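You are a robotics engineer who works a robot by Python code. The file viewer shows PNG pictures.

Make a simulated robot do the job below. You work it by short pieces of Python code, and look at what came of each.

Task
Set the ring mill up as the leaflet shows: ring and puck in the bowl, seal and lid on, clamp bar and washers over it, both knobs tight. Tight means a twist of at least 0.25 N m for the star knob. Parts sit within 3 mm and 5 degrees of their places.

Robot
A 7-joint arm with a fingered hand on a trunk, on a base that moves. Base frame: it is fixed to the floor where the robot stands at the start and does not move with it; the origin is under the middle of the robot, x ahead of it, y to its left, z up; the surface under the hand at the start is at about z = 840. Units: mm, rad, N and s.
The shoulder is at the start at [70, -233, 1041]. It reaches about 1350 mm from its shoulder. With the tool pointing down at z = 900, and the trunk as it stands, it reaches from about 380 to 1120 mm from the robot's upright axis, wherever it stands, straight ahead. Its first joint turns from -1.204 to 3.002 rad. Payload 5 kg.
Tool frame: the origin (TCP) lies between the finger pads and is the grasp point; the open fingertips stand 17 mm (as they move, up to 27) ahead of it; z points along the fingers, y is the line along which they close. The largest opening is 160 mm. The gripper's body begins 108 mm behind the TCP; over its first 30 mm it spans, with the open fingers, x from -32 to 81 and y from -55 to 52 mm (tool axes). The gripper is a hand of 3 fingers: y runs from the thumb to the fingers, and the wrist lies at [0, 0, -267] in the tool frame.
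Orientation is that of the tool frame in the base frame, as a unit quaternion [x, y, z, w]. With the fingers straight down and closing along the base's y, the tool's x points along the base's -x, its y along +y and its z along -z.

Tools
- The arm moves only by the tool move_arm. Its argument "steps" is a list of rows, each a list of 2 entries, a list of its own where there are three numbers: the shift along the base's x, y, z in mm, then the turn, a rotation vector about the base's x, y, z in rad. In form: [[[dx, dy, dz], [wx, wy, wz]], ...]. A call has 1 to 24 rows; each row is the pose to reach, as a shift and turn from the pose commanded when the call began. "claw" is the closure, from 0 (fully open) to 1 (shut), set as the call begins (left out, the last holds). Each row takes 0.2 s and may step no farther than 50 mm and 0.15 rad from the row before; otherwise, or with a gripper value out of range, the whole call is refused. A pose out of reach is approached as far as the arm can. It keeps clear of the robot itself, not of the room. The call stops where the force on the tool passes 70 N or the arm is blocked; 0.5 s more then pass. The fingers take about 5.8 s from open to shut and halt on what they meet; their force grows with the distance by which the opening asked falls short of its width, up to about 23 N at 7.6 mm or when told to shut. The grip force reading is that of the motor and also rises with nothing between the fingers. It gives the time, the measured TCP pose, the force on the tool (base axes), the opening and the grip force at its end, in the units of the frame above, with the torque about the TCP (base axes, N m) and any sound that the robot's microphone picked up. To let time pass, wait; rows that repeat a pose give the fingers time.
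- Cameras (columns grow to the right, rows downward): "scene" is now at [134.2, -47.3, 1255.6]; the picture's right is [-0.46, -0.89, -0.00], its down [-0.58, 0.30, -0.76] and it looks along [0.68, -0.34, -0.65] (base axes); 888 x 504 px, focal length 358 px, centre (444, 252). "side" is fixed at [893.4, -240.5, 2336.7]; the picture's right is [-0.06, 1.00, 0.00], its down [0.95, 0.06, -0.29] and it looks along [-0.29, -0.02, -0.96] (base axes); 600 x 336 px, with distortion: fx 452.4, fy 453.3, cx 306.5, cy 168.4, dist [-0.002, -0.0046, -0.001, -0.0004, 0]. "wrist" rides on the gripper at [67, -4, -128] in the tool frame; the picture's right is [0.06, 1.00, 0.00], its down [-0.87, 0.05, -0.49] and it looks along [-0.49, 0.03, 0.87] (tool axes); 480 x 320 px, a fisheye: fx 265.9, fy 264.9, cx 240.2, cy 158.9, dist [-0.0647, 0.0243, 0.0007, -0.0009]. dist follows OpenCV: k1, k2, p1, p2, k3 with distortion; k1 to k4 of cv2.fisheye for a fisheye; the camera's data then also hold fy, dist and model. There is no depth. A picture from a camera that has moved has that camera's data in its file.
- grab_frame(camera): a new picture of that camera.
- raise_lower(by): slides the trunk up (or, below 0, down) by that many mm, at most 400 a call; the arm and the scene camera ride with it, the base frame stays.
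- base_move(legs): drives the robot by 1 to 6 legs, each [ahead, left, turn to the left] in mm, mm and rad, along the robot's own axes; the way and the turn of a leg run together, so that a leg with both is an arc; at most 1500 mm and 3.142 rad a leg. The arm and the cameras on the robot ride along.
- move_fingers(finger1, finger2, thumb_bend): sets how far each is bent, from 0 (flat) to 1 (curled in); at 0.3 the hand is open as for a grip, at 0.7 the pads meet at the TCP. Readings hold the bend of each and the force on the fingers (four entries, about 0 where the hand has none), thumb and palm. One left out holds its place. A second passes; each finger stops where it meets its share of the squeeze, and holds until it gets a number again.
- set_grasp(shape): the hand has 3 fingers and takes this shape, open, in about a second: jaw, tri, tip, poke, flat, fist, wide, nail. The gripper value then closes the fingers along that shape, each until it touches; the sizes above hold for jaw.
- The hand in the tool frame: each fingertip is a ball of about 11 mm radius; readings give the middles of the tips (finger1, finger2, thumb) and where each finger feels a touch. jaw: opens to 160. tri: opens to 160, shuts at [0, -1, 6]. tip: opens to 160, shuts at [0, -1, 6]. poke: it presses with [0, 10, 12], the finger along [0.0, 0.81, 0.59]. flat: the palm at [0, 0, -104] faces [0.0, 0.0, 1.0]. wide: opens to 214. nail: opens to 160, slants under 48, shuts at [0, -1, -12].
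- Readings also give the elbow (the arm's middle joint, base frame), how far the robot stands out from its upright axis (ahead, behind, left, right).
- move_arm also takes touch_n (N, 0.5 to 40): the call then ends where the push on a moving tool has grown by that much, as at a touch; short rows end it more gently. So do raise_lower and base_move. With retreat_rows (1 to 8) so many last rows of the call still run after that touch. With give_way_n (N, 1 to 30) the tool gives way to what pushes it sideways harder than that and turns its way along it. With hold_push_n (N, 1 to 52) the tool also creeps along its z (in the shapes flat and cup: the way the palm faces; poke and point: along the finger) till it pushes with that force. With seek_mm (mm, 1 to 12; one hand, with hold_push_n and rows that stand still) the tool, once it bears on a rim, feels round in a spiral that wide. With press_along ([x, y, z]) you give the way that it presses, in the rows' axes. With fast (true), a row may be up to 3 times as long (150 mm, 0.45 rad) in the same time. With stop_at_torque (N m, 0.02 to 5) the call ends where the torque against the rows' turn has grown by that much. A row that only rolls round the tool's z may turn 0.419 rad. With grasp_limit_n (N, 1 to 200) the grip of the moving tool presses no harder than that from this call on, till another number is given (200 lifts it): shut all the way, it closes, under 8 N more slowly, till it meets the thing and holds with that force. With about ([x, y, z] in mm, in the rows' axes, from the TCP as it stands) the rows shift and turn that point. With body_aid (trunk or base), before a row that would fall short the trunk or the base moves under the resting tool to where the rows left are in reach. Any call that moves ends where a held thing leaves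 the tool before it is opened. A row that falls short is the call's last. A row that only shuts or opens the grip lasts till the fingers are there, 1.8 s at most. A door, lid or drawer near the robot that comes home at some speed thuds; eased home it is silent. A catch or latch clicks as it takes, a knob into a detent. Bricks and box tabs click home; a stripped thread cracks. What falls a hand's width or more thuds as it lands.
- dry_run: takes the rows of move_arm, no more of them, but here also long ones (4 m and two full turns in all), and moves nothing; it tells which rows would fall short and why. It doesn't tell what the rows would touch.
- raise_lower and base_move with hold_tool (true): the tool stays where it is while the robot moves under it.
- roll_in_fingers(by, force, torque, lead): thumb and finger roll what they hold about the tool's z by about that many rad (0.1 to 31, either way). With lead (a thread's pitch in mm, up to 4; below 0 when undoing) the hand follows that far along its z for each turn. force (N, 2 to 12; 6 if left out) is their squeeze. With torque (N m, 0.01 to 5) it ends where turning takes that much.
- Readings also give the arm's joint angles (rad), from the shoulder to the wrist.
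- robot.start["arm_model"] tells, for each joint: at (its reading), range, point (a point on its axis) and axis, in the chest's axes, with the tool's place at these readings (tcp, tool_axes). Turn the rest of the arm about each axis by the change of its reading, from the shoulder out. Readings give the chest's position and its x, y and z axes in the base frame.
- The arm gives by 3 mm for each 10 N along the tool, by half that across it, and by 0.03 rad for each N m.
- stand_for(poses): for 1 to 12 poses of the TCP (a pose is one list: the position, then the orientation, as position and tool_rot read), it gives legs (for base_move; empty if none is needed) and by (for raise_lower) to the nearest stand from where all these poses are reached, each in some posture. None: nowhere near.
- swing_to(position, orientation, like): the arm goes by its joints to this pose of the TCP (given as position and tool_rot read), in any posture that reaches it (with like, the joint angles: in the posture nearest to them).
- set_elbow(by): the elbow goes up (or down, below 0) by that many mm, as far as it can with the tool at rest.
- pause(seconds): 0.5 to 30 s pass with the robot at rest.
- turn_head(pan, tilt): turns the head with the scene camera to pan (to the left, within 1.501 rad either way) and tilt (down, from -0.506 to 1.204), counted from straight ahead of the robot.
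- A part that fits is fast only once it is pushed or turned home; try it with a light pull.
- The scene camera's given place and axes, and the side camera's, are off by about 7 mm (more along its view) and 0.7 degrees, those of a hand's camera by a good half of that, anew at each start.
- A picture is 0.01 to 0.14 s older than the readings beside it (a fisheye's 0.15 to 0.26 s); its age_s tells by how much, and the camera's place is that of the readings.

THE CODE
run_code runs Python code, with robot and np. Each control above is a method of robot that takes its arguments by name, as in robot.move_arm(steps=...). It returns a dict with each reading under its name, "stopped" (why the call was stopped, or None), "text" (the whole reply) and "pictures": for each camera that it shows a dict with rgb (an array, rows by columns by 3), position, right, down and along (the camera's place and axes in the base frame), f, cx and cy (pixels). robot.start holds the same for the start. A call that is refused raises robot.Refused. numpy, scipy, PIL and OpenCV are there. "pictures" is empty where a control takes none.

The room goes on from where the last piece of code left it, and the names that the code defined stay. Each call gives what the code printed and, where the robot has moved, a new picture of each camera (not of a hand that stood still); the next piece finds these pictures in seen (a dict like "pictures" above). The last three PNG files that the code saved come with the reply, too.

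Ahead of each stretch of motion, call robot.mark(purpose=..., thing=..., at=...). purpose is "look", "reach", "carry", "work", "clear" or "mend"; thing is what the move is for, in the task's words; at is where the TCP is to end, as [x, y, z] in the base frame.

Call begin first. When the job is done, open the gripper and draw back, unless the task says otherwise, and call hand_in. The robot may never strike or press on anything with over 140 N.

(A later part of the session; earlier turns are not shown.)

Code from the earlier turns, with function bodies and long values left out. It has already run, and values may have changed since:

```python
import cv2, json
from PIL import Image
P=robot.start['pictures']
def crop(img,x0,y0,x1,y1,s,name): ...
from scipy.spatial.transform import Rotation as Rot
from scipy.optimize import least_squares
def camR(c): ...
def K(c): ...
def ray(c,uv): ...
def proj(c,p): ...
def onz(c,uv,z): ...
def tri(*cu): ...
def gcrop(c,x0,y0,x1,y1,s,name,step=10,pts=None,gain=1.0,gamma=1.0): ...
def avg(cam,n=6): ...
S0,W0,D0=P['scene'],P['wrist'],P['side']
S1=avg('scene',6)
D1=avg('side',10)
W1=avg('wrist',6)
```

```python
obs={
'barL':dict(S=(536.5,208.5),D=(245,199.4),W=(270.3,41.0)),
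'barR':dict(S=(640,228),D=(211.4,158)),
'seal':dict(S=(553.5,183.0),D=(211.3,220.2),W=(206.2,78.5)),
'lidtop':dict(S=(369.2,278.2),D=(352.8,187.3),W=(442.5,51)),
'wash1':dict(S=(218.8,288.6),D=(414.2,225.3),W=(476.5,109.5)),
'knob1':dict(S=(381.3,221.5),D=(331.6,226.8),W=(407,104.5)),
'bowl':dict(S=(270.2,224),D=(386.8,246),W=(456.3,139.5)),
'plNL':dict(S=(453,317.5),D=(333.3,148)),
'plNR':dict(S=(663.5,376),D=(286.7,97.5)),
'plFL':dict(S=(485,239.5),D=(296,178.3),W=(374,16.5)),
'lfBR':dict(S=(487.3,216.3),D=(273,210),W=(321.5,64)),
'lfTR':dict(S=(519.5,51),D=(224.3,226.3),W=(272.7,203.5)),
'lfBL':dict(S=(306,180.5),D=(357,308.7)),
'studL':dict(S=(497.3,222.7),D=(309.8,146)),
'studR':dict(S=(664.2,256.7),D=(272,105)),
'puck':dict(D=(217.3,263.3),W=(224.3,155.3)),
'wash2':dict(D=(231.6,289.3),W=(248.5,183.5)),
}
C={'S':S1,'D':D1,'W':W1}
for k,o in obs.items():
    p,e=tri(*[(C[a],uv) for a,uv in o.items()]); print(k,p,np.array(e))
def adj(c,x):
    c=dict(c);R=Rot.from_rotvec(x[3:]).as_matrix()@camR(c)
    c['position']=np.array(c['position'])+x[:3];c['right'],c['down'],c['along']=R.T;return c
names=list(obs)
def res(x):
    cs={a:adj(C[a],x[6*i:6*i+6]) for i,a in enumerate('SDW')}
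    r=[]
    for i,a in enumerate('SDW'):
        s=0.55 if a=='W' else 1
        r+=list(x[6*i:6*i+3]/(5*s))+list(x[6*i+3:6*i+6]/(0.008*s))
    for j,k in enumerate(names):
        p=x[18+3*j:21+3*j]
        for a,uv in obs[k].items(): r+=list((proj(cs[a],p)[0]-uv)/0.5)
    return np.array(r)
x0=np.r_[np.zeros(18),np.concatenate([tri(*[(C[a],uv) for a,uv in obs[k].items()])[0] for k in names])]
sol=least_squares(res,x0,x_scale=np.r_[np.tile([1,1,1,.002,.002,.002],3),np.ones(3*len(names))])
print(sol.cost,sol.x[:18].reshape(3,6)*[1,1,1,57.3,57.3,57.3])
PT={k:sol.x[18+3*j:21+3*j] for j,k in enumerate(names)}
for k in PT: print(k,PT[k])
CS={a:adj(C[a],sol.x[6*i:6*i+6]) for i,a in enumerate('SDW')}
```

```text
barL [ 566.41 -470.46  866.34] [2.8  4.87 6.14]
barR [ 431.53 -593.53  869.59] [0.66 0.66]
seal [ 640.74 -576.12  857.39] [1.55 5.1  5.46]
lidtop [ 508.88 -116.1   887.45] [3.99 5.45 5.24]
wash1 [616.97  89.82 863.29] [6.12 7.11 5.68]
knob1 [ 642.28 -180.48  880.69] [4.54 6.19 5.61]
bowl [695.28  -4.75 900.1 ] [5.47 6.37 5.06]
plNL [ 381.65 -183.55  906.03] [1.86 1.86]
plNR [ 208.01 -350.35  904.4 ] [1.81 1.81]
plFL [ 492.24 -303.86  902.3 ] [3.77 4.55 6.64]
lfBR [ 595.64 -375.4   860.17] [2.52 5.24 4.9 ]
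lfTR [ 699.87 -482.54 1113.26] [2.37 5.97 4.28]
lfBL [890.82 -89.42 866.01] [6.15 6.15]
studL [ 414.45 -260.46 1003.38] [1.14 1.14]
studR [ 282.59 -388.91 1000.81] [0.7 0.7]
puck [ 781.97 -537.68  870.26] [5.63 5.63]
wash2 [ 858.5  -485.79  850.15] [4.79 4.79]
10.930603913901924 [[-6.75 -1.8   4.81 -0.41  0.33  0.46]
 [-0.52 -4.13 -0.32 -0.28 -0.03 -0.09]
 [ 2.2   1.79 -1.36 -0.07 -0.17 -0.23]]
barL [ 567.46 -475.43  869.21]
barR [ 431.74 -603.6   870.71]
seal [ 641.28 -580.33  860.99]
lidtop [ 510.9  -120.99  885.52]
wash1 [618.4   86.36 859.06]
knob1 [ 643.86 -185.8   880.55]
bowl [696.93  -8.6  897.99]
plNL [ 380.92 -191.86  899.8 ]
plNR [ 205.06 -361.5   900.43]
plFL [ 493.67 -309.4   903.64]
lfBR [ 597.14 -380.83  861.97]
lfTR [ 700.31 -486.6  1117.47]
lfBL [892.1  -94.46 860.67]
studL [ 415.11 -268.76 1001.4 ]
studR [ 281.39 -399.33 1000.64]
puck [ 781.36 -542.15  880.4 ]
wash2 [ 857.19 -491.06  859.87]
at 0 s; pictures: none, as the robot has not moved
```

```python
from scipy.ndimage import map_coordinates, gaussian_filter
def circ(c,r,n=120,a0=0,a1=2*np.pi):
    a=np.linspace(a0,a1,n,endpoint=False);return np.c_[c[0]+r*np.cos(a),c[1]+r*np.sin(a),np.full(n,c[2])]
def fitc(xy):
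    A=np.c_[2*xy[:,0],2*xy[:,1],np.ones(len(xy))];s=np.linalg.lstsq(A,(xy[:,:2]**2).sum(1),rcond=None)[0]
    x=[s[0],s[1],np.sqrt(s[2]+s[0]**2+s[1]**2)]
    f=lambda x:np.hypot(xy[:,0]-x[0],xy[:,1]-x[1])-x[2]
    o=least_squares(f,x,loss='soft_l1',f_scale=0.4);return o.x,np.median(abs(f(o.x)))
def edges(c,pts,w=2.5,sign=0,chan=None,closed=True,sig=0.5):
    g=c['rgb'].astype(float); g=g.mean(2) if chan is None else g@np.array(chan,float)
    g=gaussian_filter(g,sig)
    uv=proj(c,pts);t=np.gradient(uv,axis=0);n=np.c_[t[:,1],-t[:,0]];n/=np.linalg.norm(n,axis=1,keepdims=True)
    cen=proj(c,[pts.mean(0)])[0]
    if ((uv-cen)*n).sum()<0:n=-n
    s=np.arange(-w,w+.01,.1);out=[]
    for p,nn in zip(uv,n):
        if not(3<p[0]<g.shape[1]-4 and 3<p[1]<g.shape[0]-4):continue
        q=p+s[:,None]*nn
        f=lambda q:map_coordinates(g,[q[:,1],q[:,0]],order=1)
        d=f(q+.6*nn)-f(q-.6*nn)
        d=abs(d) if sign==0 else d*sign
        i=d.argmax()
        if 0<i<len(s)-1 and d[i]>3:
            m=(d>0.7*d[i])&(abs(s-s[i])<1.2);out.append(p+nn*(s[m]*(d[m]-.7*d[i])).sum()/(d[m]-.7*d[i]).sum())
    return np.array(out)
def fitcircle(c,cen,r,w=2.5,sign=0,chan=None,a0=0,a1=2*np.pi,it=3):
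    cen=np.array(cen,float)
    for i in range(it):
        e=edges(c,circ(cen,r,90,a0,a1),w if i==0 else min(w,2),sign,chan)
        x,err=fitc(onz(c,e,cen[2]));cen[:2]=x[:2];r=x[2]
    return cen,r,err,e
S=CS['S'];allp=[]
def pc(pts,z): 
    x,e=fitc(onz(S,pts,z));return x
for nm,cen,r,sg in [('seat out',(348,-334,905),70,-1),('seat in',(348,-334,905),61,1),('lid',(511,-121,866),58,1),('lidknob',(511,-121,886),18,0),('bowl out',(697,-9,898),59,1),('bowl in',(697,-9,901),49,1),('wash1',(618,86,861),15,1)]:
    cen,r,err,e=fitcircle(S,cen,r,2.5,sg);print(nm,cen,2*r,err);allp+=list(e)
for r,sg in((57,-1),(52,1)):
    cen,r,err,e=fitcircle(S,(641,-580,860),r,2,sg,chan=(1,-1,0));print('seal',cen,2*r,err);allp+=list(e)
    cen,r,err,e=fitcircle(CS['W'],(641,-580,860),r,2,sg,chan=(1,-1,0));print('seal W',cen,2*r,err)
print('ring top out',pc([(612.3,180),(627,173.5),(645,179),(651.3,186.5),(638,192.3),(620,188)],890),'in',pc([(616.5,180.5),(628,175.8),(641,179.5),(646.5,186),(636,189.5),(622,186.2)],890),'bot',pc([(608.7,191),(614,198),(624,202.7),(634,204),(643,201)],858))
print('bar',onz(S,[(527,202),(523.6,210.6),(652.6,225),(654,236.3)],870),onz(S,[(522.7,215.8),(652,241.2)],858))
print('table edge',onz(S,[(134,294),(425,394.3),(513,153.5),(710,183.3)],857))
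print('leaflet foot',onz(CS['W'],[(241,124),(321.5,64),(285,172)],858))
gcrop(S,195,160,695,345,3,'a.png',pts=allp,step=20)
AM=robot.start['arm_model']
JP=np.array(AM['point']);JA=np.array(AM['axis']);J0=np.array(AM['at']);JR=np.array(AM['range'])
def fk(q,all=False):
    R=np.eye(3);t=np.zeros(3);ps=[]
    for i in range(7):
        ps.append(R@JP[i]+t)
        Ri=Rot.from_rotvec(JA[i]/np.linalg.norm(JA[i])*(q[i]-J0[i])).as_matrix()
        t=R@(JP[i]-Ri@JP[i])+t;R=R@Ri
    p=R@np.array(AM['tcp'])+t;Rt=R@np.array(AM['tool_axes']).T
    return (p,Rt,np.array(ps)) if all else (p,Rt)
print(fk(np.zeros(7),True))
```

```text
seat out [ 353.02 -339.73  905.  ] 140.63098199429268 0.2942030317453046
seat in [ 351.65 -338.09  905.  ] 119.66561591143012 0.2987618288857412
lid [ 510.07 -120.87  866.  ] 117.08009051650471 0.45331728326205933
lidknob [ 510.27 -120.54  886.  ] 37.35346872834188 0.24500343839248906
bowl out [697.23  -9.11 898.  ] 115.61981150030095 0.31617480106460505
bowl in [699.23 -11.16 901.  ] 102.66400100256487 1.1446917964226095
wash1 [613.34  85.25 861.  ] 30.045893169495226 0.7113250778195477
seal [ 643.69 -582.77  860.  ] 121.40127478038025 1.5071026682571613
seal W [ 641.23 -581.32  860.  ] 117.45817426818488 0.09234899781307959
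seal [ 642.7  -582.24  860.  ] 101.59283398753932 0.62876191167042
seal W [ 640.99 -581.1   860.  ] 103.50129815650513 0.08487773829181577
ring top out [ 534.78 -687.24   38.01] in [ 534.81 -687.3    28.54] bot [ 537.95 -691.83   35.3 ]
bar [[ 593.79 -471.81  870.  ]
 [ 571.94 -447.47  870.  ]
 [ 428.59 -632.75  870.  ]
 [ 404.12 -606.58  870.  ]] [[ 571.69 -447.35  858.  ]
 [ 404.37 -608.45  858.  ]]
table edge [[ 664.67  200.99  857.  ]
 [ 324.4  -125.81  857.  ]
 [ 808.43 -590.46  857.  ]
 [ 490.61 -900.64  857.  ]]
leaflet foot [[ 725.91 -514.48  858.  ]
 [ 598.46 -379.14  858.  ]
 [ 826.06 -418.    858.  ]]
(array([   70.89,  -234.75, -1344.83]), array([[-0.,  1.,  0.],
       [ 1.,  0., -0.],
       [-0.,  0., -1.]]), array([[   67.3 ,  -140.4 ,     1.4 ],
       [   67.3 ,  -228.4 ,     1.8 ],
       [   67.68,  -229.14,  -166.61],
       [  106.48,  -231.08,  -559.61],
       [   69.94,  -233.05,  -983.88],
       [   70.17,  -233.53, -1078.12],
       [   70.3 ,  -233.75, -1133.12]]))
at 0 s; pictures: a.png
```

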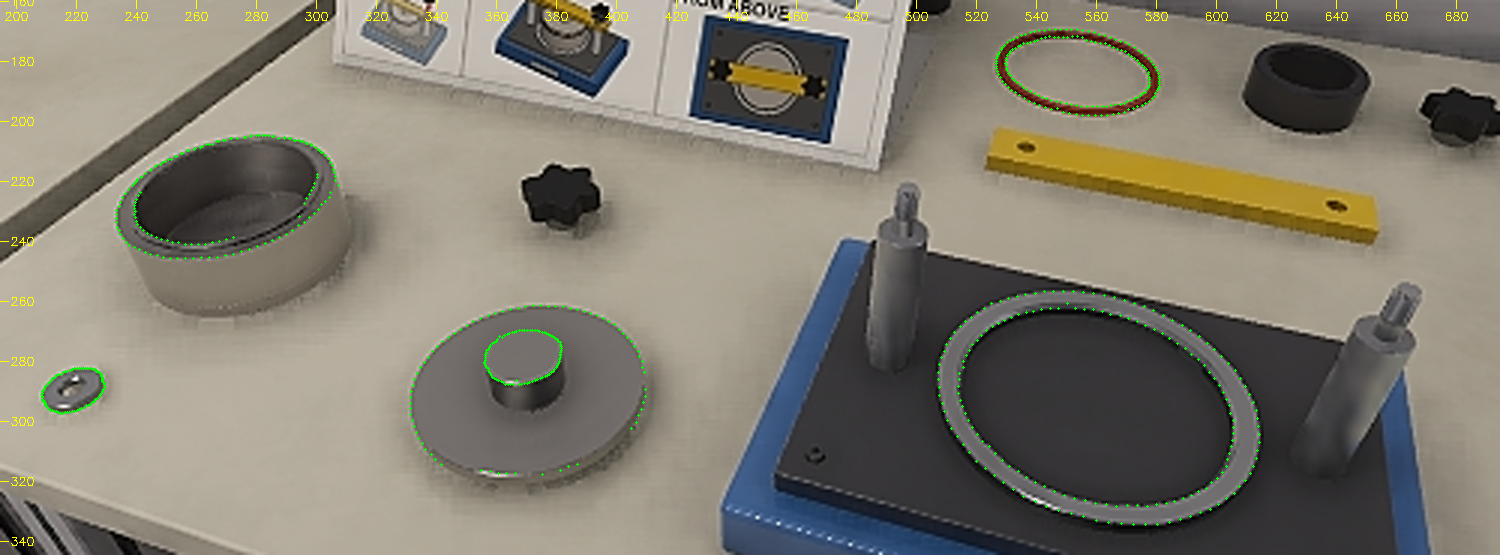

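```python
R0=np.diag([-1.,1,-1])
def Rdown(psi): return Rot.from_euler('z',psi,degrees=True).as_matrix()@R0
def Q(R): return list(map(float,Rot.from_matrix(R).as_quat()))
U=np.array([0.718,0.696,0]);U/=np.linalg.norm(U);V=np.array([U[1],-U[0],0]);Z=np.array([0,0,1.])
poses={'mill':(350,-336,925),'millhi':(350,-336,1060),'studR':(282,-400,990),'studL':(415,-269,990),'bowl':(697,-9,880),'ring':(536,-689,880),'puck':(781,-542,880),'w2':(857,-491,870),'w1':(616,86,870),'lid':(511,-121,875),'bar':(500,-540,870)}
for k,p in poses.items():
    print(k,[ (psi,(lambda r:(r.get('legs'),r.get('by')))(robot.stand_for(poses=[list(p)+Q(Rdown(psi))]))) for psi in(-135,-45,45)])
print(robot.stand_for(poses=[list(p)+Q(Rdown(-45)) for p in poses.values()]))
gcrop(D1,0,0,300,336,4,'a.png',step=20,gamma=0.8)
gcrop(W1,0,0,480,320,3,'b.png',step=20,gamma=0.8)
gcrop(S1,440,0,888,260,3,'c.png',step=20,gamma=0.9)
```

```text
mill [(-135, ([[0.0, 0.0, -0.262]], -100.0)), (-45, ([], -200.0)), (45, ([], -200.0))]
millhi [(-135, ([[-75.0, 0.0, 0.0]], 0.0)), (-45, ([], 0.0)), (45, ([], 0.0))]
studR [(-135, ([[0.0, 75.0, 0.0]], -100.0)), (-45, ([], -100.0)), (45, ([], -100.0))]
studL [(-135, ([], 0.0)), (-45, ([], 0.0)), (45, ([], 0.0))]
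bowl [(-135, ([], -100.0)), (-45, ([], 0.0)), (45, ([], 0.0))]
ring [(-135, ([], 0.0)), (-45, ([], 0.0)), (45, ([], 0.0))]
puck [(-135, ([], 0.0)), (-45, ([], 0.0)), (45, ([], 0.0))]
w2 [(-135, ([], 0.0)), (-45, ([], 0.0)), (45, ([], 0.0))]
w1 [(-135, ([], 0.0)), (-45, ([], 0.0)), (45, ([], 0.0))]
lid [(-135, ([], 0.0)), (-45, ([], 0.0)), (45, ([], 0.0))]
bar [(-135, ([], 0.0)), (-45, ([], 0.0)), (45, ([], 0.0))]
{'stopped': None, 'text': 'legs: [[0.0, 75.0, 0.0]]\nby: -100.0', 'legs': [[0.0, 75.0, 0.0]], 'by': -100.0, 'pictures': {}}
at 0 s; pictures: scene, wrist, side, a.png, b.png, c.png
```

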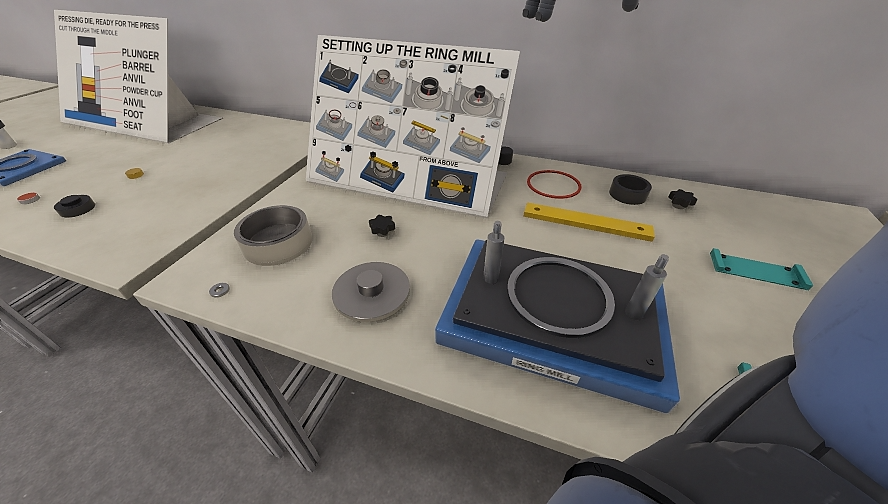

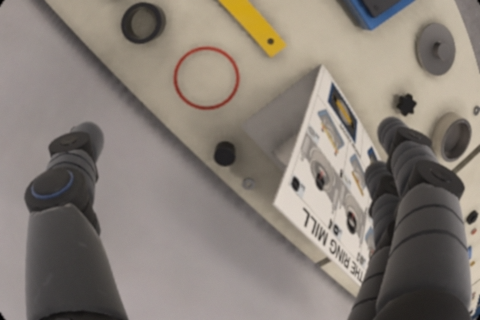

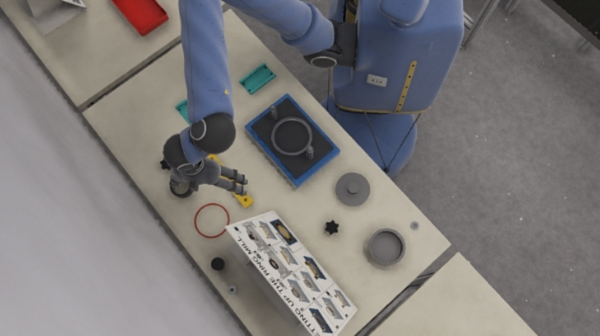

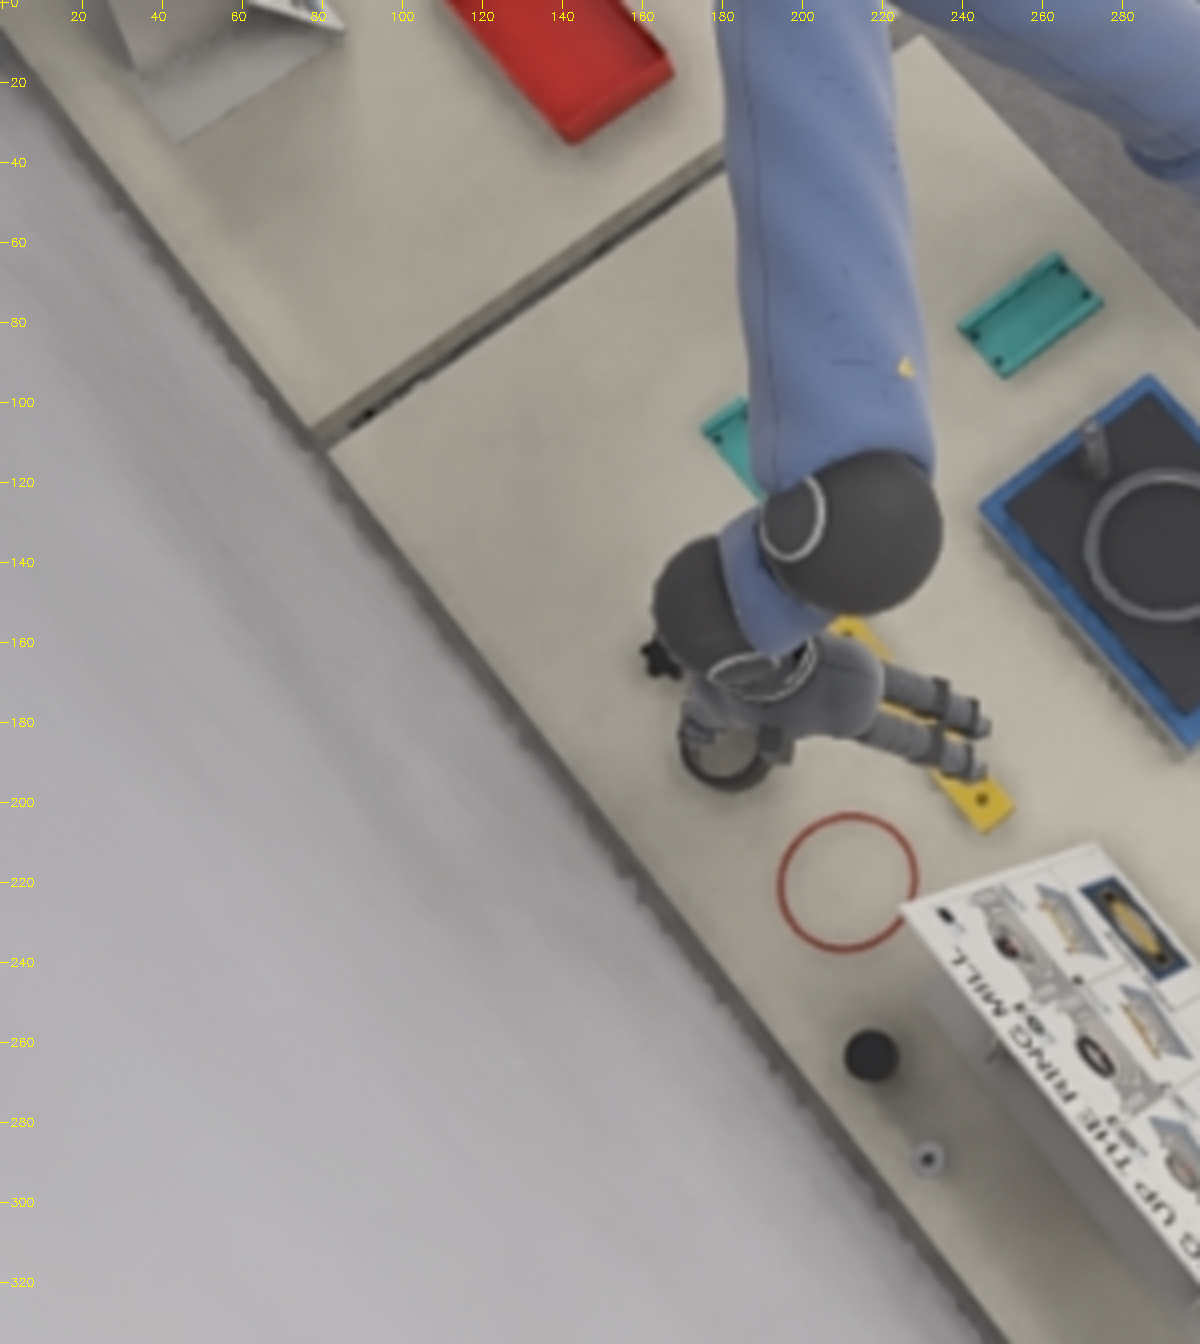

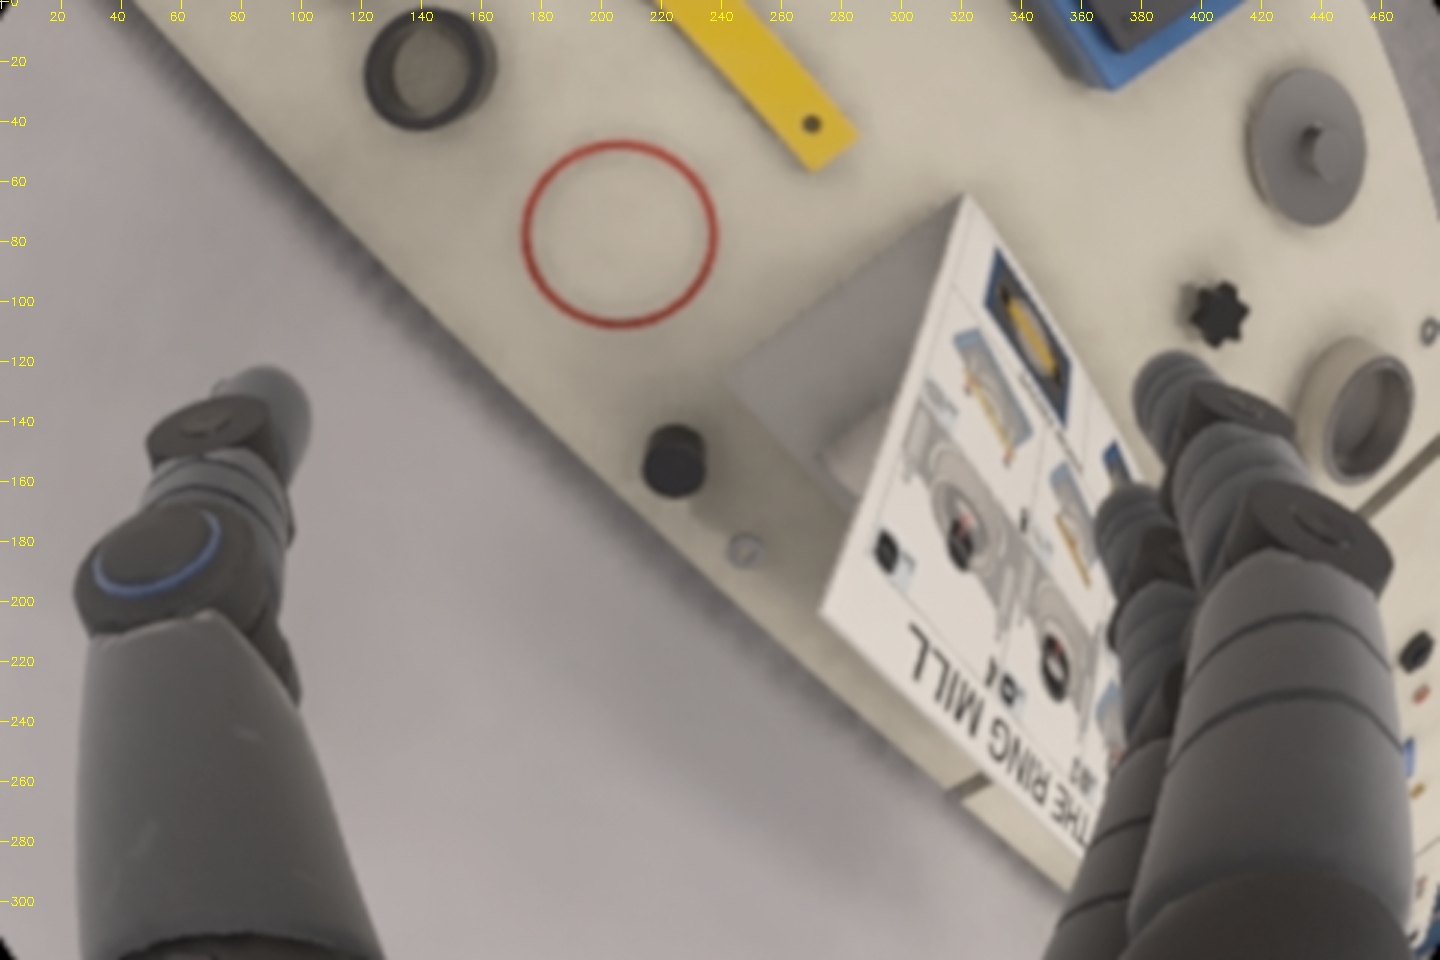

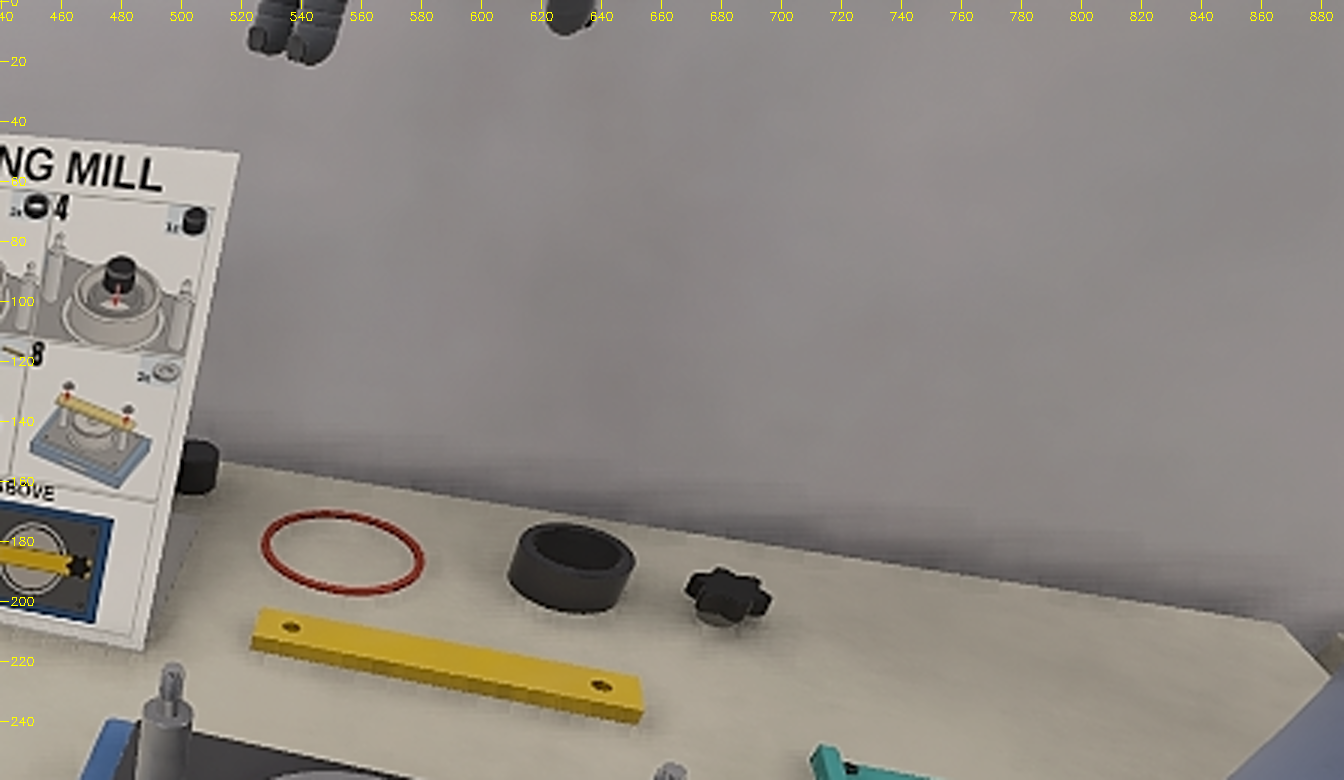

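```python
import time
JAn=JA/np.linalg.norm(JA,axis=1,keepdims=True)
def rod(a,t):
    Kx=np.array([[0,-a[2],a[1]],[a[2],0,-a[0]],[-a[1],a[0],0]]);return np.eye(3)+np.sin(t)*Kx+(1-np.cos(t))*Kx@Kx
TCP0=np.array(AM['tcp']);TA0=np.array(AM['tool_axes']).T
def fkj(q):
    R=np.eye(3);t=np.zeros(3);ps=[];ax=[]
    for i in range(7):
        ps.append(R@JP[i]+t);ax.append(R@JAn[i])
        Ri=rod(JAn[i],q[i]-J0[i]);t=R@(JP[i]-Ri@JP[i])+t;R=R@Ri
    p=R@TCP0+t;ps=np.array(ps);ax=np.array(ax)
    J=np.r_[np.cross(ax,p-ps).T/400,ax.T]
    return p,R@TA0,J,ps
def ik(p,R,q,n=80):
    q=q.copy()
    for i in range(n):
        pp,RR,J,ps=fkj(q);e=np.r_[(p-pp)/400,cv2.Rodrigues(R@RR.T)[0].ravel()]
        ne=np.linalg.norm(e)
        if ne>.25:e*=.25/ne
        Jp=J.T@np.linalg.inv(J@J.T+1e-4*np.eye(6))
        g=np.exp(-(q-JR[:,0])*6)-np.exp(-(JR[:,1]-q)*6)
        q=np.clip(q+Jp@e+(np.eye(7)-Jp@J)@g*(.15 if i<n-5 else 0),JR[:,0],JR[:,1])
    return q,ne,ps
tests=[('mill',(350,-336,920),0),('mill',(350,-336,940),-46),('mill',(350,-336,990),44),('studR',(282,-400,990),-46),('studR',(282,-400,990),44),('studL',(415,-269,990),-46),('bowl',(697,-9,880),0),('ring',(536,-689,880),-46),('w2',(857,-491,870),-46),('w1',(616,86,870),0),('lid',(511,-121,875),0),('bar',(500,-540,870),44),('k1',(644,-186,880),-46)]
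t0=time.time()
for b in [(0,75),(0,150),(-100,100),(-150,0),(-100,200),(-200,100)]:
    for dz in(-100,0,100,250,400):
        ch=np.array([2+b[0],-4+b[1],1041+dz]);out=[]
        for k,p,psi in tests:
            q,e,ps=ik(np.array(p)-ch,Rdown(psi),J0,50)
            m=np.minimum(q-JR[:,0],JR[:,1]-q)
            out.append('%4.2f/%d'%(m.min(),m.argmin()+1) if e<.003 else '  X   ')
        print(b,dz,' '.join(out))
print(time.time()-t0)
```

```text
(0, 75) -100 0.01/4 0.04/4 0.11/4 0.08/2 0.08/2 0.16/4   X    0.23/2 0.03/2   X    0.14/2 0.25/2 0.10/2
(0, 75) 0   X      X      X      X      X    0.03/4   X    0.34/2 0.11/2   X    0.10/4 0.34/2 0.14/2
(0, 75) 100   X      X      X      X      X      X      X    0.45/2 0.14/2   X    0.08/4 0.38/4 0.15/2
(0, 75) 250   X      X      X      X      X      X      X    0.52/5 0.05/1   X    0.04/2 0.42/4 0.09/2
(0, 75) 400 0.02/4 0.00/4   X      X      X    0.00/4   X    0.32/1   X      X      X    0.28/1   X   
(0, 150) -100 0.09/4 0.12/4 0.11/2 0.04/2 0.04/2 0.16/2   X    0.23/2 0.03/2   X    0.17/4 0.24/2 0.15/2
(0, 150) 0   X    0.01/4 0.06/4 0.07/4 0.07/4 0.09/4   X    0.34/2 0.11/2   X    0.10/4 0.34/2 0.20/2
(0, 150) 100   X      X      X      X      X    0.00/4   X    0.45/2 0.15/2   X    0.08/4 0.44/2 0.22/2
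(0, 150) 250   X      X      X      X      X      X      X    0.53/5 0.04/1   X    0.13/4 0.54/4 0.17/1
(0, 150) 400 0.11/4 0.08/4 0.03/4 0.04/4 0.04/4 0.06/4   X    0.29/1   X      X      X    0.36/1   X   
(-100, 100) -100 0.20/4 0.21/2 0.15/2 0.12/2 0.12/2 0.14/2   X    0.21/2   X      X    0.10/2 0.23/2 0.04/2
(-100, 100) 0 0.10/4 0.12/4 0.17/4 0.12/4 0.12/4 0.24/2   X    0.32/2   X      X    0.12/2 0.33/2 0.08/2
(-100, 100) 100 0.06/4 0.06/4 0.08/4 0.04/4 0.04/4 0.16/4   X    0.41/2   X      X    0.12/2 0.40/2 0.09/2
(-100, 100) 250 0.08/4 0.07/4 0.05/4 0.01/4 0.01/4 0.13/4   X    0.43/1   X      X    0.05/2 0.48/2 0.04/2
(-100, 100) 400 0.20/4 0.18/4 0.13/4 0.09/4 0.09/4 0.20/4   X    0.09/1   X      X      X    0.13/1   X   
(-150, 0) -100 0.21/2 0.20/2 0.15/2 0.16/2 0.16/2 0.09/2   X    0.19/2   X      X      X    0.21/2   X   
(-150, 0) 0 0.13/4 0.14/4 0.19/4 0.10/4 0.10/4 0.16/2   X    0.29/2   X      X      X    0.29/2   X   
(-150, 0) 100 0.08/4 0.09/4 0.11/4 0.02/4 0.02/4 0.20/2   X    0.36/2   X      X      X    0.34/2   X   
(-150, 0) 250 0.10/4 0.09/4 0.08/4   X      X    0.20/2   X    0.33/1   X      X      X    0.33/1   X   
(-150, 0) 400 0.06/1 0.10/1 0.16/4 0.07/4 0.07/4 0.09/1   X    0.05/1   X      X      X    0.05/1   X   
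(-100, 200) -100 0.20/2 0.18/2 0.13/2 0.09/2 0.09/2 0.14/2   X    0.21/2   X      X    0.17/2 0.23/2 0.10/2
(-100, 200) 0 0.22/4 0.24/4 0.23/2 0.20/2 0.20/2 0.24/2   X    0.32/2   X      X    0.22/2 0.33/2 0.15/2
(-100, 200) 100 0.18/4 0.18/4 0.21/4 0.20/4 0.20/4 0.25/4   X    0.41/2   X      X    0.23/2 0.41/2 0.18/2
(-100, 200) 250 0.20/4 0.19/4 0.18/4 0.17/4 0.17/4 0.22/4   X    0.35/1   X      X    0.18/1 0.51/2 0.13/1
(-100, 200) 400 0.31/4 0.29/4 0.25/4 0.24/4 0.24/4 0.28/4   X    0.01/1   X      X      X    0.14/1   X   
(-200, 100) -100 0.20/2 0.18/2 0.13/2 0.14/2 0.14/2 0.09/2   X    0.14/2   X      X    0.02/2 0.19/2   X   
(-200, 100) 0 0.29/2 0.27/2 0.23/2 0.24/2 0.24/2 0.18/2   X    0.24/2   X      X    0.05/2 0.27/2   X   
(-200, 100) 100 0.26/4 0.26/4 0.28/4 0.22/4 0.22/4 0.24/2   X    0.32/2   X      X    0.05/2 0.33/2   X   
(-200, 100) 250 0.27/4 0.27/4 0.26/4 0.19/4 0.19/4 0.28/2   X    0.20/1   X      X      X    0.29/1   X   
(-200, 100) 400 0.15/1 0.19/1 0.29/1 0.26/4 0.26/4 0.17/1   X      X      X      X      X    0.01/1   X   
3.9567854404449463
at 0 s; pictures: none, as the robot has not moved
```

```python
JB=np.array([2.2,0.7,-2.2,1.7,-0.9,1.0,0.3])
print([t[0] for t in tests])
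for b in [(0,0),(0,75),(0,150),(-100,100),(-150,0),(-100,200),(-200,100)]:
    for dz in(-100,0,100,250,400):
        ch=np.array([2+b[0],-4+b[1],1041+dz]);out=[]
        for k,p,psi in tests:
            q,e,ps=ik(np.array(p)-ch,Rdown(psi),JB,50)
            m=np.minimum(q-JR[:,0],JR[:,1]-q)
            out.append('%4.2f/%d'%(m.min(),m.argmin()+1) if e<.003 else '  X   ')
        print(b,dz,' '.join(out))
p0=np.array(robot.start['position'])
print(robot.dry_run(steps=[[list(np.array([640,-150,1150])-p0),[0,0,0]],[list(np.array([697,-9,1000])-p0),[0,0,0]],[list(np.array([697,-9,880])-p0),[0,0,0]]])['text'])
```

```text
['mill', 'mill', 'mill', 'studR', 'studR', 'studL', 'bowl', 'ring', 'w2', 'w1', 'lid', 'bar', 'k1']
(0, 0) -100   X      X      X      X      X    0.03/5 0.38/5   X    0.07/5 0.43/5 0.20/4   X    0.28/5
(0, 0) 0   X      X      X      X      X      X    0.40/5   X    0.14/5 0.45/5 0.13/4   X    0.31/5
(0, 0) 100   X      X      X      X      X      X    0.42/5   X    0.20/5 0.46/5 0.10/4   X    0.33/5
(0, 0) 250   X      X      X      X      X      X    0.42/5 0.03/5 0.30/5 0.45/5 0.16/4 0.09/5 0.36/5
(0, 0) 400   X      X      X      X      X      X    0.44/5 0.36/5 0.41/5 0.43/5 0.31/4 0.37/5 0.41/5
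(0, 75) -100   X      X      X      X      X      X    0.35/5   X    0.02/5 0.41/5 0.17/4   X    0.22/5
(0, 75) 0   X      X      X      X      X      X    0.37/5   X    0.10/5 0.43/5 0.10/4   X    0.25/5
(0, 75) 100   X      X      X      X      X      X    0.39/5   X    0.17/5 0.43/4 0.08/4   X    0.28/5
(0, 75) 250   X      X      X      X      X      X    0.40/5 0.02/5 0.28/5 0.44/5 0.13/4 0.04/5 0.33/5
(0, 75) 400 0.02/4   X      X      X      X    0.00/4 0.43/5 0.36/5 0.41/5 0.44/3 0.29/4 0.37/5 0.40/5
(0, 150) -100   X      X      X      X      X      X    0.30/5   X      X    0.37/5 0.18/4   X    0.14/5
(0, 150) 0   X      X      X      X      X      X    0.33/5   X    0.07/5 0.39/4 0.10/4   X    0.19/5
(0, 150) 100   X      X      X      X      X      X    0.35/5   X    0.15/5 0.37/4 0.08/4   X    0.23/5
(0, 150) 250   X      X      X      X      X      X    0.38/5 0.02/5 0.27/5 0.41/5 0.13/4 0.02/5 0.29/5
(0, 150) 400 0.11/4 0.08/4 0.03/4 0.04/4 0.04/4 0.06/4 0.43/5 0.37/5 0.40/5 0.43/3 0.29/4 0.37/5 0.39/5
(-100, 100) -100   X      X      X      X      X      X    0.30/5   X      X    0.38/5 0.25/5   X    0.20/5
(-100, 100) 0   X      X      X      X      X    0.04/5 0.34/5   X    0.06/5 0.40/5 0.29/5   X    0.24/5
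(-100, 100) 100   X      X      X      X      X    0.09/5 0.36/5   X    0.15/5 0.41/5 0.30/4   X    0.28/5
(-100, 100) 250 0.07/5 0.05/5 0.00/5   X      X    0.14/4 0.39/5 0.14/5 0.26/5 0.42/5 0.35/5 0.14/5 0.33/5
(-100, 100) 400 0.21/4 0.19/4 0.14/4 0.08/5 0.08/5 0.21/4 0.43/5 0.38/5 0.38/5 0.44/5 0.41/5 0.39/5 0.41/5
(-150, 0) -100 0.05/5 0.04/5 0.00/5   X      X    0.12/5 0.31/3   X      X    0.39/5 0.33/5   X    0.26/5
(-150, 0) 0 0.12/5 0.11/5 0.07/5   X      X    0.19/5 0.35/5   X    0.06/5 0.41/5 0.36/5 0.01/5 0.30/5
(-150, 0) 100 0.08/4 0.09/4 0.11/4   X      X    0.23/4 0.37/5 0.03/5 0.16/5 0.41/5 0.38/5 0.08/5 0.33/5
(-150, 0) 250 0.11/4 0.10/4 0.08/4   X      X    0.20/4 0.40/5 0.19/5 0.26/5 0.42/5 0.39/5 0.21/5 0.36/5
(-150, 0) 400 0.23/4 0.21/4 0.16/4 0.07/4 0.07/4 0.28/4 0.43/5 0.39/5 0.34/3 0.43/5 0.43/5 0.40/5 0.42/5
(-100, 200) -100   X      X      X      X      X      X    0.25/5   X      X    0.33/5 0.15/5   X    0.12/5
(-100, 200) 0   X      X      X      X      X      X    0.29/5   X      X    0.36/5 0.20/5   X    0.17/5
(-100, 200) 100   X      X      X      X      X      X    0.32/5   X    0.06/3 0.37/5 0.23/5   X    0.22/5
(-100, 200) 250   X      X      X    0.02/5 0.03/5 0.03/5 0.37/5 0.14/5 0.22/3 0.40/5 0.30/5 0.12/5 0.30/5
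(-100, 200) 400 0.26/5 0.21/5 0.10/5 0.11/5 0.11/5 0.20/5 0.43/5 0.39/5 0.04/3 0.44/5 0.40/5 0.39/5 0.40/5
(-200, 100) -100   X      X      X      X      X    0.04/5 0.24/3   X      X    0.34/3 0.25/5   X    0.19/5
(-200, 100) 0 0.01/5 0.00/5   X      X      X    0.09/5 0.30/3   X      X    0.37/5 0.29/5   X    0.24/5
(-200, 100) 100 0.06/5 0.05/5 0.02/5   X      X    0.14/5 0.33/5 0.05/5   X    0.38/5 0.32/5 0.07/5 0.28/5
(-200, 100) 250 0.16/5 0.14/5 0.11/5   X      X    0.21/5 0.37/5 0.20/5   X    0.40/5 0.36/5 0.22/5 0.34/5
(-200, 100) 400 0.32/5 0.29/5 0.24/5 0.15/5 0.15/5 0.29/5 0.42/5 0.39/5   X    0.43/5 0.42/5 0.40/5 0.41/5
would fall short: row 1, 2, 3 (row 1: joint 2, 5 at its end (1 is at the shoulder); short by 84.0 mm and 0.017 rad; another posture of the arm reaches the last pose; with body_aid the robot looks for a place from which the rows are in reach)
fingertips at the last pose, as now bent (base frame): [[681.0, 83.0, 875.0], [711.0, 83.0, 875.0], [696.0, -99.0, 877.0]]
at 0 s; pictures: scene, wrist, side
```

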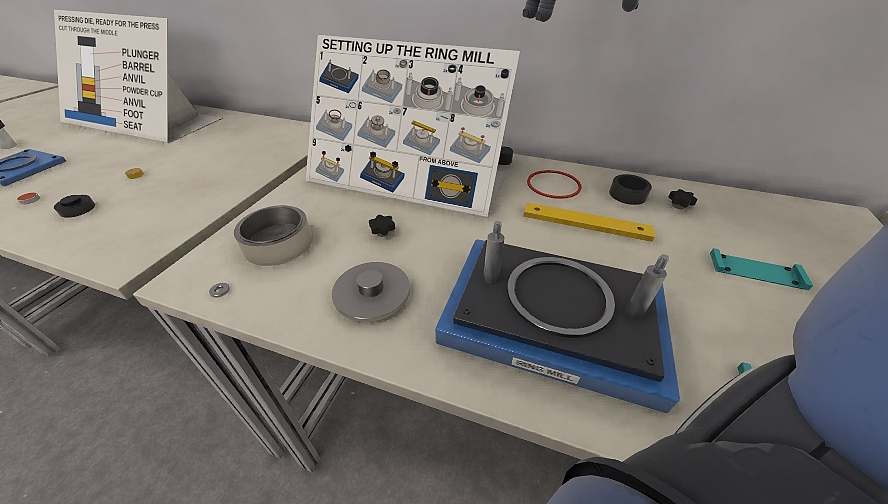

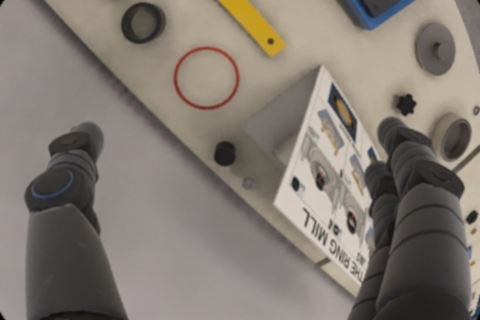

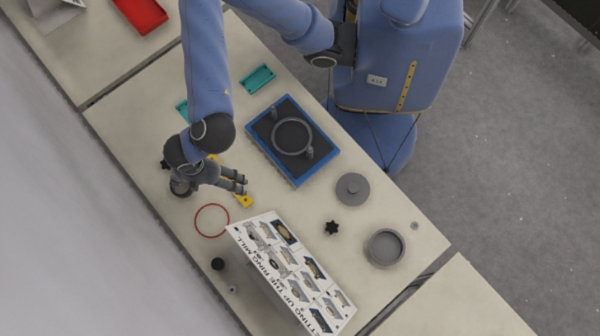

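```python
def segd(a,b,c,d):
    s=np.linspace(0,1,40)[:,None];A=a+(b-a)*s;B=c+(d-c)*s
    return np.linalg.norm(A[:,None]-B[None],axis=2).min()
LT0=PT['lfTR'];LT1=LT0+U*411
tests=[('mill',(350,-336,920),0),('millH',(350,-336,1060),-46),('studR',(282,-400,990),-46),('studRH',(282,-400,1060),-46),('studL',(415,-269,1000),-46),('bowl',(697,-9,880),0),('ring',(536,-689,880),-46),('k2',(470,-745,880),-46),('w1',(616,86,870),0),('lid',(511,-121,875),0),('bar',(500,-540,870),44),('puck',(781,-542,885),-46),('w2',(857,-491,858),-46)]
print([t[0] for t in tests])
for hd in(-30,-46,-60):
  Rh=Rot.from_euler('z',hd,degrees=True).as_matrix()
  for bu,bv in [(0,0),(100,0),(200,-20),(300,-20),(300,-60)]:
    for dz in(0,150,300,450):
        ch=bu*U+bv*V+Z*(1041+dz);out=[]
        for k,p,psi in tests:
            q,e,ps=ik(Rh.T@(np.array(p)-ch),Rh.T@Rdown(psi),JB,50)
            m=np.minimum(q-JR[:,0],JR[:,1]-q)
            out.append('%4.2f/%d'%(m.min(),m.argmin()+1) if e<.003 else '  X   ')
        w=ps@Rh.T+ch
        print(hd,bu,bv,dz,' '.join(out),'clr %.0f'%segd(w[3],w[5],LT0,LT1))
```

```text
['mill', 'millH', 'studR', 'studRH', 'studL', 'bowl', 'ring', 'k2', 'w1', 'lid', 'bar', 'puck', 'w2']
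-30 0 0 0 0.08/4 0.22/4 0.06/4 0.15/4 0.26/4 0.18/2 0.22/5 0.16/5 0.12/2 0.40/4 0.29/5 0.26/3 0.23/3 clr 49
-30 0 0 150 0.02/4 0.07/4   X      X    0.15/4 0.16/2 0.28/5 0.24/5 0.08/2 0.38/4 0.34/5 0.32/5 0.30/5 clr 67
-30 0 0 300 0.09/4 0.02/4   X      X    0.15/4 0.14/2 0.36/5 0.33/5 0.05/2 0.40/2 0.39/5 0.37/5 0.34/5 clr 76
-30 0 0 450 0.25/4 0.09/4 0.08/4 0.01/4 0.26/4 0.13/2 0.45/5 0.45/5 0.06/2 0.40/2 0.43/3 0.41/5 0.31/2 clr 76
-30 100 0 0   X    0.15/4 0.02/4 0.00/5 0.14/4 0.35/2 0.16/5 0.10/5 0.27/2 0.22/4 0.22/5 0.26/5 0.27/3 clr 58
-30 100 0 150   X      X      X      X    0.02/4 0.31/2 0.24/5 0.19/5 0.21/2 0.20/4 0.27/5 0.32/5 0.32/5 clr 74
-30 100 0 300   X      X      X      X    0.03/4 0.29/2 0.33/5 0.31/5 0.18/2 0.28/4 0.35/5 0.37/5 0.37/5 clr 83
-30 100 0 450 0.17/4 0.01/4 0.04/4   X    0.14/4 0.28/2 0.45/5 0.45/5 0.18/2 0.41/3 0.44/3 0.43/5 0.42/5 clr 86
-30 200 -20 0   X    0.00/5   X      X    0.10/4 0.48/5 0.09/5 0.04/5 0.37/4 0.09/4 0.13/5 0.22/5 0.25/5 clr 56
-30 200 -20 150   X      X      X      X      X    0.47/2 0.19/5 0.15/5 0.36/2 0.07/4 0.21/5 0.29/5 0.31/5 clr 72
-30 200 -20 300 0.00/4   X      X      X      X    0.44/2 0.31/5 0.28/5 0.32/2 0.17/4 0.31/5 0.36/5 0.37/5 clr 82
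-30 200 -20 450 0.17/4 0.01/4 0.09/4 0.02/4 0.10/4 0.43/5 0.45/5 0.45/5 0.32/2 0.35/4 0.46/3 0.44/5 0.44/5 clr 86
-30 300 -20 0   X      X      X      X    0.04/5 0.34/4 0.03/5   X    0.18/4   X    0.03/5 0.19/5 0.23/5 clr 56
-30 300 -20 150   X      X      X      X      X    0.32/4 0.14/5 0.10/5 0.16/4   X    0.13/5 0.26/5 0.30/5 clr 71
-30 300 -20 300 0.02/4   X      X      X      X    0.40/4 0.28/5 0.26/5 0.25/4 0.05/4 0.27/5 0.35/5 0.37/5 clr 81
-30 300 -20 450 0.19/4 0.03/4 0.16/4 0.03/5 0.07/4 0.42/3 0.46/5 0.46/5 0.40/5 0.25/4 0.46/5 0.44/5 0.45/3 clr 87
-30 300 -60 0   X      X      X      X    0.05/5 0.41/4 0.04/5 0.00/5 0.23/4 0.05/4 0.05/5 0.17/5 0.20/5 clr 50
-30 300 -60 150 0.00/5   X      X      X    0.03/4 0.39/4 0.16/5 0.12/5 0.21/4 0.03/4 0.15/5 0.26/5 0.28/5 clr 65
-30 300 -60 300 0.10/4 0.01/5   X      X    0.03/4 0.44/3 0.29/5 0.27/5 0.30/4 0.12/4 0.29/5 0.34/5 0.36/5 clr 75
-30 300 -60 450 0.26/4 0.11/4 0.21/5 0.05/5 0.14/4 0.43/3 0.45/5 0.46/5 0.41/5 0.31/4 0.46/5 0.44/5 0.44/3 clr 80
-46 0 0 0 0.22/4 0.35/4 0.19/4 0.27/4 0.39/4   X    0.32/5 0.28/5   X    0.28/2 0.39/3 0.15/2   X    clr 47
-46 0 0 150 0.17/4 0.21/4 0.09/4 0.12/4 0.29/4   X    0.36/5 0.33/5   X    0.20/2 0.40/3 0.20/2   X    clr 57
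-46 0 0 300 0.22/4 0.17/4 0.10/4 0.08/4 0.30/4   X    0.39/5 0.38/5   X    0.17/2 0.41/3 0.19/2   X    clr 70
-46 0 0 450 0.37/4 0.23/4 0.21/4 0.14/4 0.39/4   X    0.45/5 0.45/3   X    0.18/2 0.42/3 0.10/2   X    clr 112
-46 100 0 0 0.13/4 0.27/4 0.14/4 0.22/5 0.27/4 0.10/2 0.28/5 0.24/5 0.05/2 0.35/4 0.36/5 0.28/3 0.15/2 clr 42
-46 100 0 150 0.08/4 0.12/4 0.04/4 0.07/4 0.17/4 0.06/2 0.33/5 0.30/5   X    0.34/4 0.38/3 0.34/5 0.19/2 clr 58
-46 100 0 300 0.13/4 0.08/4 0.04/4 0.03/4 0.17/4 0.04/2 0.38/5 0.37/5   X    0.31/2 0.40/3 0.36/5 0.17/2 clr 66
-46 100 0 450 0.29/4 0.14/4 0.16/4 0.10/4 0.27/4 0.04/2 0.45/3 0.45/3   X    0.32/2 0.42/3 0.33/2 0.04/2 clr 66
-46 200 -20 0 0.12/4 0.22/5 0.16/5 0.10/5 0.23/4 0.27/2 0.23/5 0.19/5 0.22/2 0.23/4 0.29/5 0.26/3 0.24/3 clr 44
-46 200 -20 150 0.07/4 0.12/4 0.08/4 0.11/4 0.12/4 0.22/2 0.29/5 0.27/5 0.14/2 0.21/4 0.34/5 0.33/5 0.31/5 clr 60
-46 200 -20 300 0.13/4 0.07/4 0.09/4 0.07/4 0.12/4 0.19/2 0.36/5 0.35/5 0.10/2 0.30/4 0.39/5 0.36/5 0.33/2 clr 69
-46 200 -20 450 0.29/4 0.14/4 0.20/4 0.14/4 0.23/4 0.19/2 0.45/3 0.45/3 0.12/2 0.41/3 0.43/3 0.40/5 0.22/2 clr 69
-46 300 -20 0 0.13/4 0.10/5 0.02/5   X    0.19/4 0.43/2 0.18/5 0.14/5 0.30/4 0.11/4 0.23/5 0.25/3 0.26/3 clr 48
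-46 300 -20 150 0.07/4 0.12/4 0.10/5 0.06/5 0.08/4 0.37/2 0.26/5 0.23/5 0.28/2 0.09/4 0.29/5 0.32/5 0.32/5 clr 63
-46 300 -20 300 0.13/4 0.07/4 0.14/4 0.12/4 0.08/4 0.33/2 0.35/5 0.33/5 0.23/2 0.18/4 0.37/5 0.37/5 0.36/5 clr 72
-46 300 -20 450 0.29/4 0.14/4 0.25/4 0.19/4 0.19/4 0.33/2 0.45/3 0.45/3 0.25/2 0.36/4 0.44/3 0.42/5 0.41/5 clr 75
-46 300 -60 0 0.20/5 0.12/5 0.04/5 0.00/5 0.26/5 0.43/2 0.17/5 0.13/5 0.36/4 0.19/4 0.23/5 0.21/3 0.19/3 clr 39
-46 300 -60 150 0.16/4 0.21/5 0.12/5 0.09/5 0.17/4 0.38/2 0.26/5 0.23/5 0.31/2 0.17/4 0.29/5 0.29/5 0.29/5 clr 54
-46 300 -60 300 0.22/4 0.16/4 0.20/5 0.16/5 0.17/4 0.35/2 0.34/5 0.33/5 0.27/2 0.26/4 0.37/5 0.35/5 0.33/5 clr 63
-46 300 -60 450 0.37/4 0.23/4 0.31/5 0.25/5 0.27/4 0.35/2 0.44/3 0.44/3 0.28/2 0.40/3 0.44/3 0.40/5 0.23/3 clr 64
-60 0 0 0 0.33/4 0.41/1 0.30/4 0.38/4 0.44/2   X    0.36/5 0.34/3   X    0.09/2 0.42/2   X      X    clr 206
-60 0 0 150 0.29/4 0.33/4 0.21/4 0.24/4 0.36/2   X    0.38/5 0.37/5   X    0.01/2 0.41/2   X      X    clr 228
-60 0 0 300 0.34/4 0.29/4 0.22/4 0.20/4 0.28/2   X    0.39/5 0.40/5   X      X    0.40/2   X      X    clr 236
-60 0 0 450 0.40/2 0.35/4 0.33/4 0.27/4 0.25/2   X    0.37/2 0.43/5   X    0.00/2 0.39/2   X      X    clr 190
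-60 100 0 0 0.25/4 0.38/4 0.26/4 0.34/4 0.38/4   X    0.33/3 0.30/3   X    0.25/2 0.41/3   X      X    clr 112
-60 100 0 150 0.20/4 0.24/4 0.16/4 0.20/4 0.29/4   X    0.37/5 0.35/5   X    0.16/2 0.41/3 0.02/2   X    clr 117
-60 100 0 300 0.26/4 0.20/4 0.17/4 0.15/4 0.29/4   X    0.39/5 0.39/5   X    0.12/2 0.41/3 0.00/2   X    clr 135
-60 100 0 450 0.40/4 0.26/4 0.28/4 0.22/4 0.39/4   X    0.43/5 0.44/3   X    0.14/2 0.42/3   X      X    clr 159
-60 200 -20 0 0.25/4 0.34/5 0.30/4 0.26/5 0.34/4 0.07/2 0.28/3 0.25/3 0.05/2 0.35/4 0.37/3 0.10/2   X    clr 49
-60 200 -20 150 0.20/4 0.24/4 0.20/4 0.24/4 0.25/4 0.01/2 0.34/5 0.32/5   X    0.33/2 0.38/3 0.14/2   X    clr 56
-60 200 -20 300 0.25/4 0.20/4 0.21/4 0.19/4 0.25/4   X    0.38/5 0.37/5   X    0.28/2 0.40/3 0.13/2   X    clr 63
-60 200 -20 450 0.40/4 0.26/4 0.32/4 0.26/4 0.34/4   X    0.43/5 0.43/3   X    0.29/2 0.42/3 0.03/2   X    clr 97
-60 300 -20 0 0.25/4 0.26/5 0.22/5 0.17/5 0.30/4 0.23/2 0.24/3 0.20/5 0.21/2 0.23/4 0.33/3 0.23/3 0.08/2 clr 36
-60 300 -20 150 0.20/4 0.24/4 0.25/4 0.25/5 0.20/4 0.16/2 0.31/5 0.28/5 0.10/2 0.22/4 0.37/3 0.29/2 0.12/2 clr 50
-60 300 -20 300 0.25/4 0.20/4 0.25/4 0.24/4 0.20/4 0.13/2 0.37/5 0.35/5 0.06/2 0.30/4 0.39/3 0.28/2 0.09/2 clr 58
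-60 300 -20 450 0.40/4 0.26/4 0.35/4 0.30/4 0.30/4 0.14/2 0.43/3 0.42/3 0.09/2 0.41/5 0.42/3 0.21/2   X    clr 64
-60 300 -60 0 0.34/4 0.27/5 0.23/5 0.19/5 0.37/5 0.22/2 0.20/3 0.17/3 0.22/2 0.31/4 0.32/3 0.03/3   X    clr 35
-60 300 -60 150 0.29/4 0.33/4 0.29/5 0.27/5 0.29/4 0.17/2 0.29/5 0.26/5 0.12/2 0.30/4 0.36/3 0.18/2   X    clr 41
-60 300 -60 300 0.34/4 0.29/4 0.32/5 0.31/5 0.29/4 0.14/2 0.35/5 0.33/5 0.09/2 0.38/4 0.39/3 0.16/2   X    clr 57
-60 300 -60 450 0.41/3 0.35/4 0.37/5 0.35/5 0.39/4 0.14/2 0.40/3 0.39/3 0.11/2 0.42/3 0.42/3   X      X    clr 108
at 0 s; pictures: none, as the robot has not moved
```

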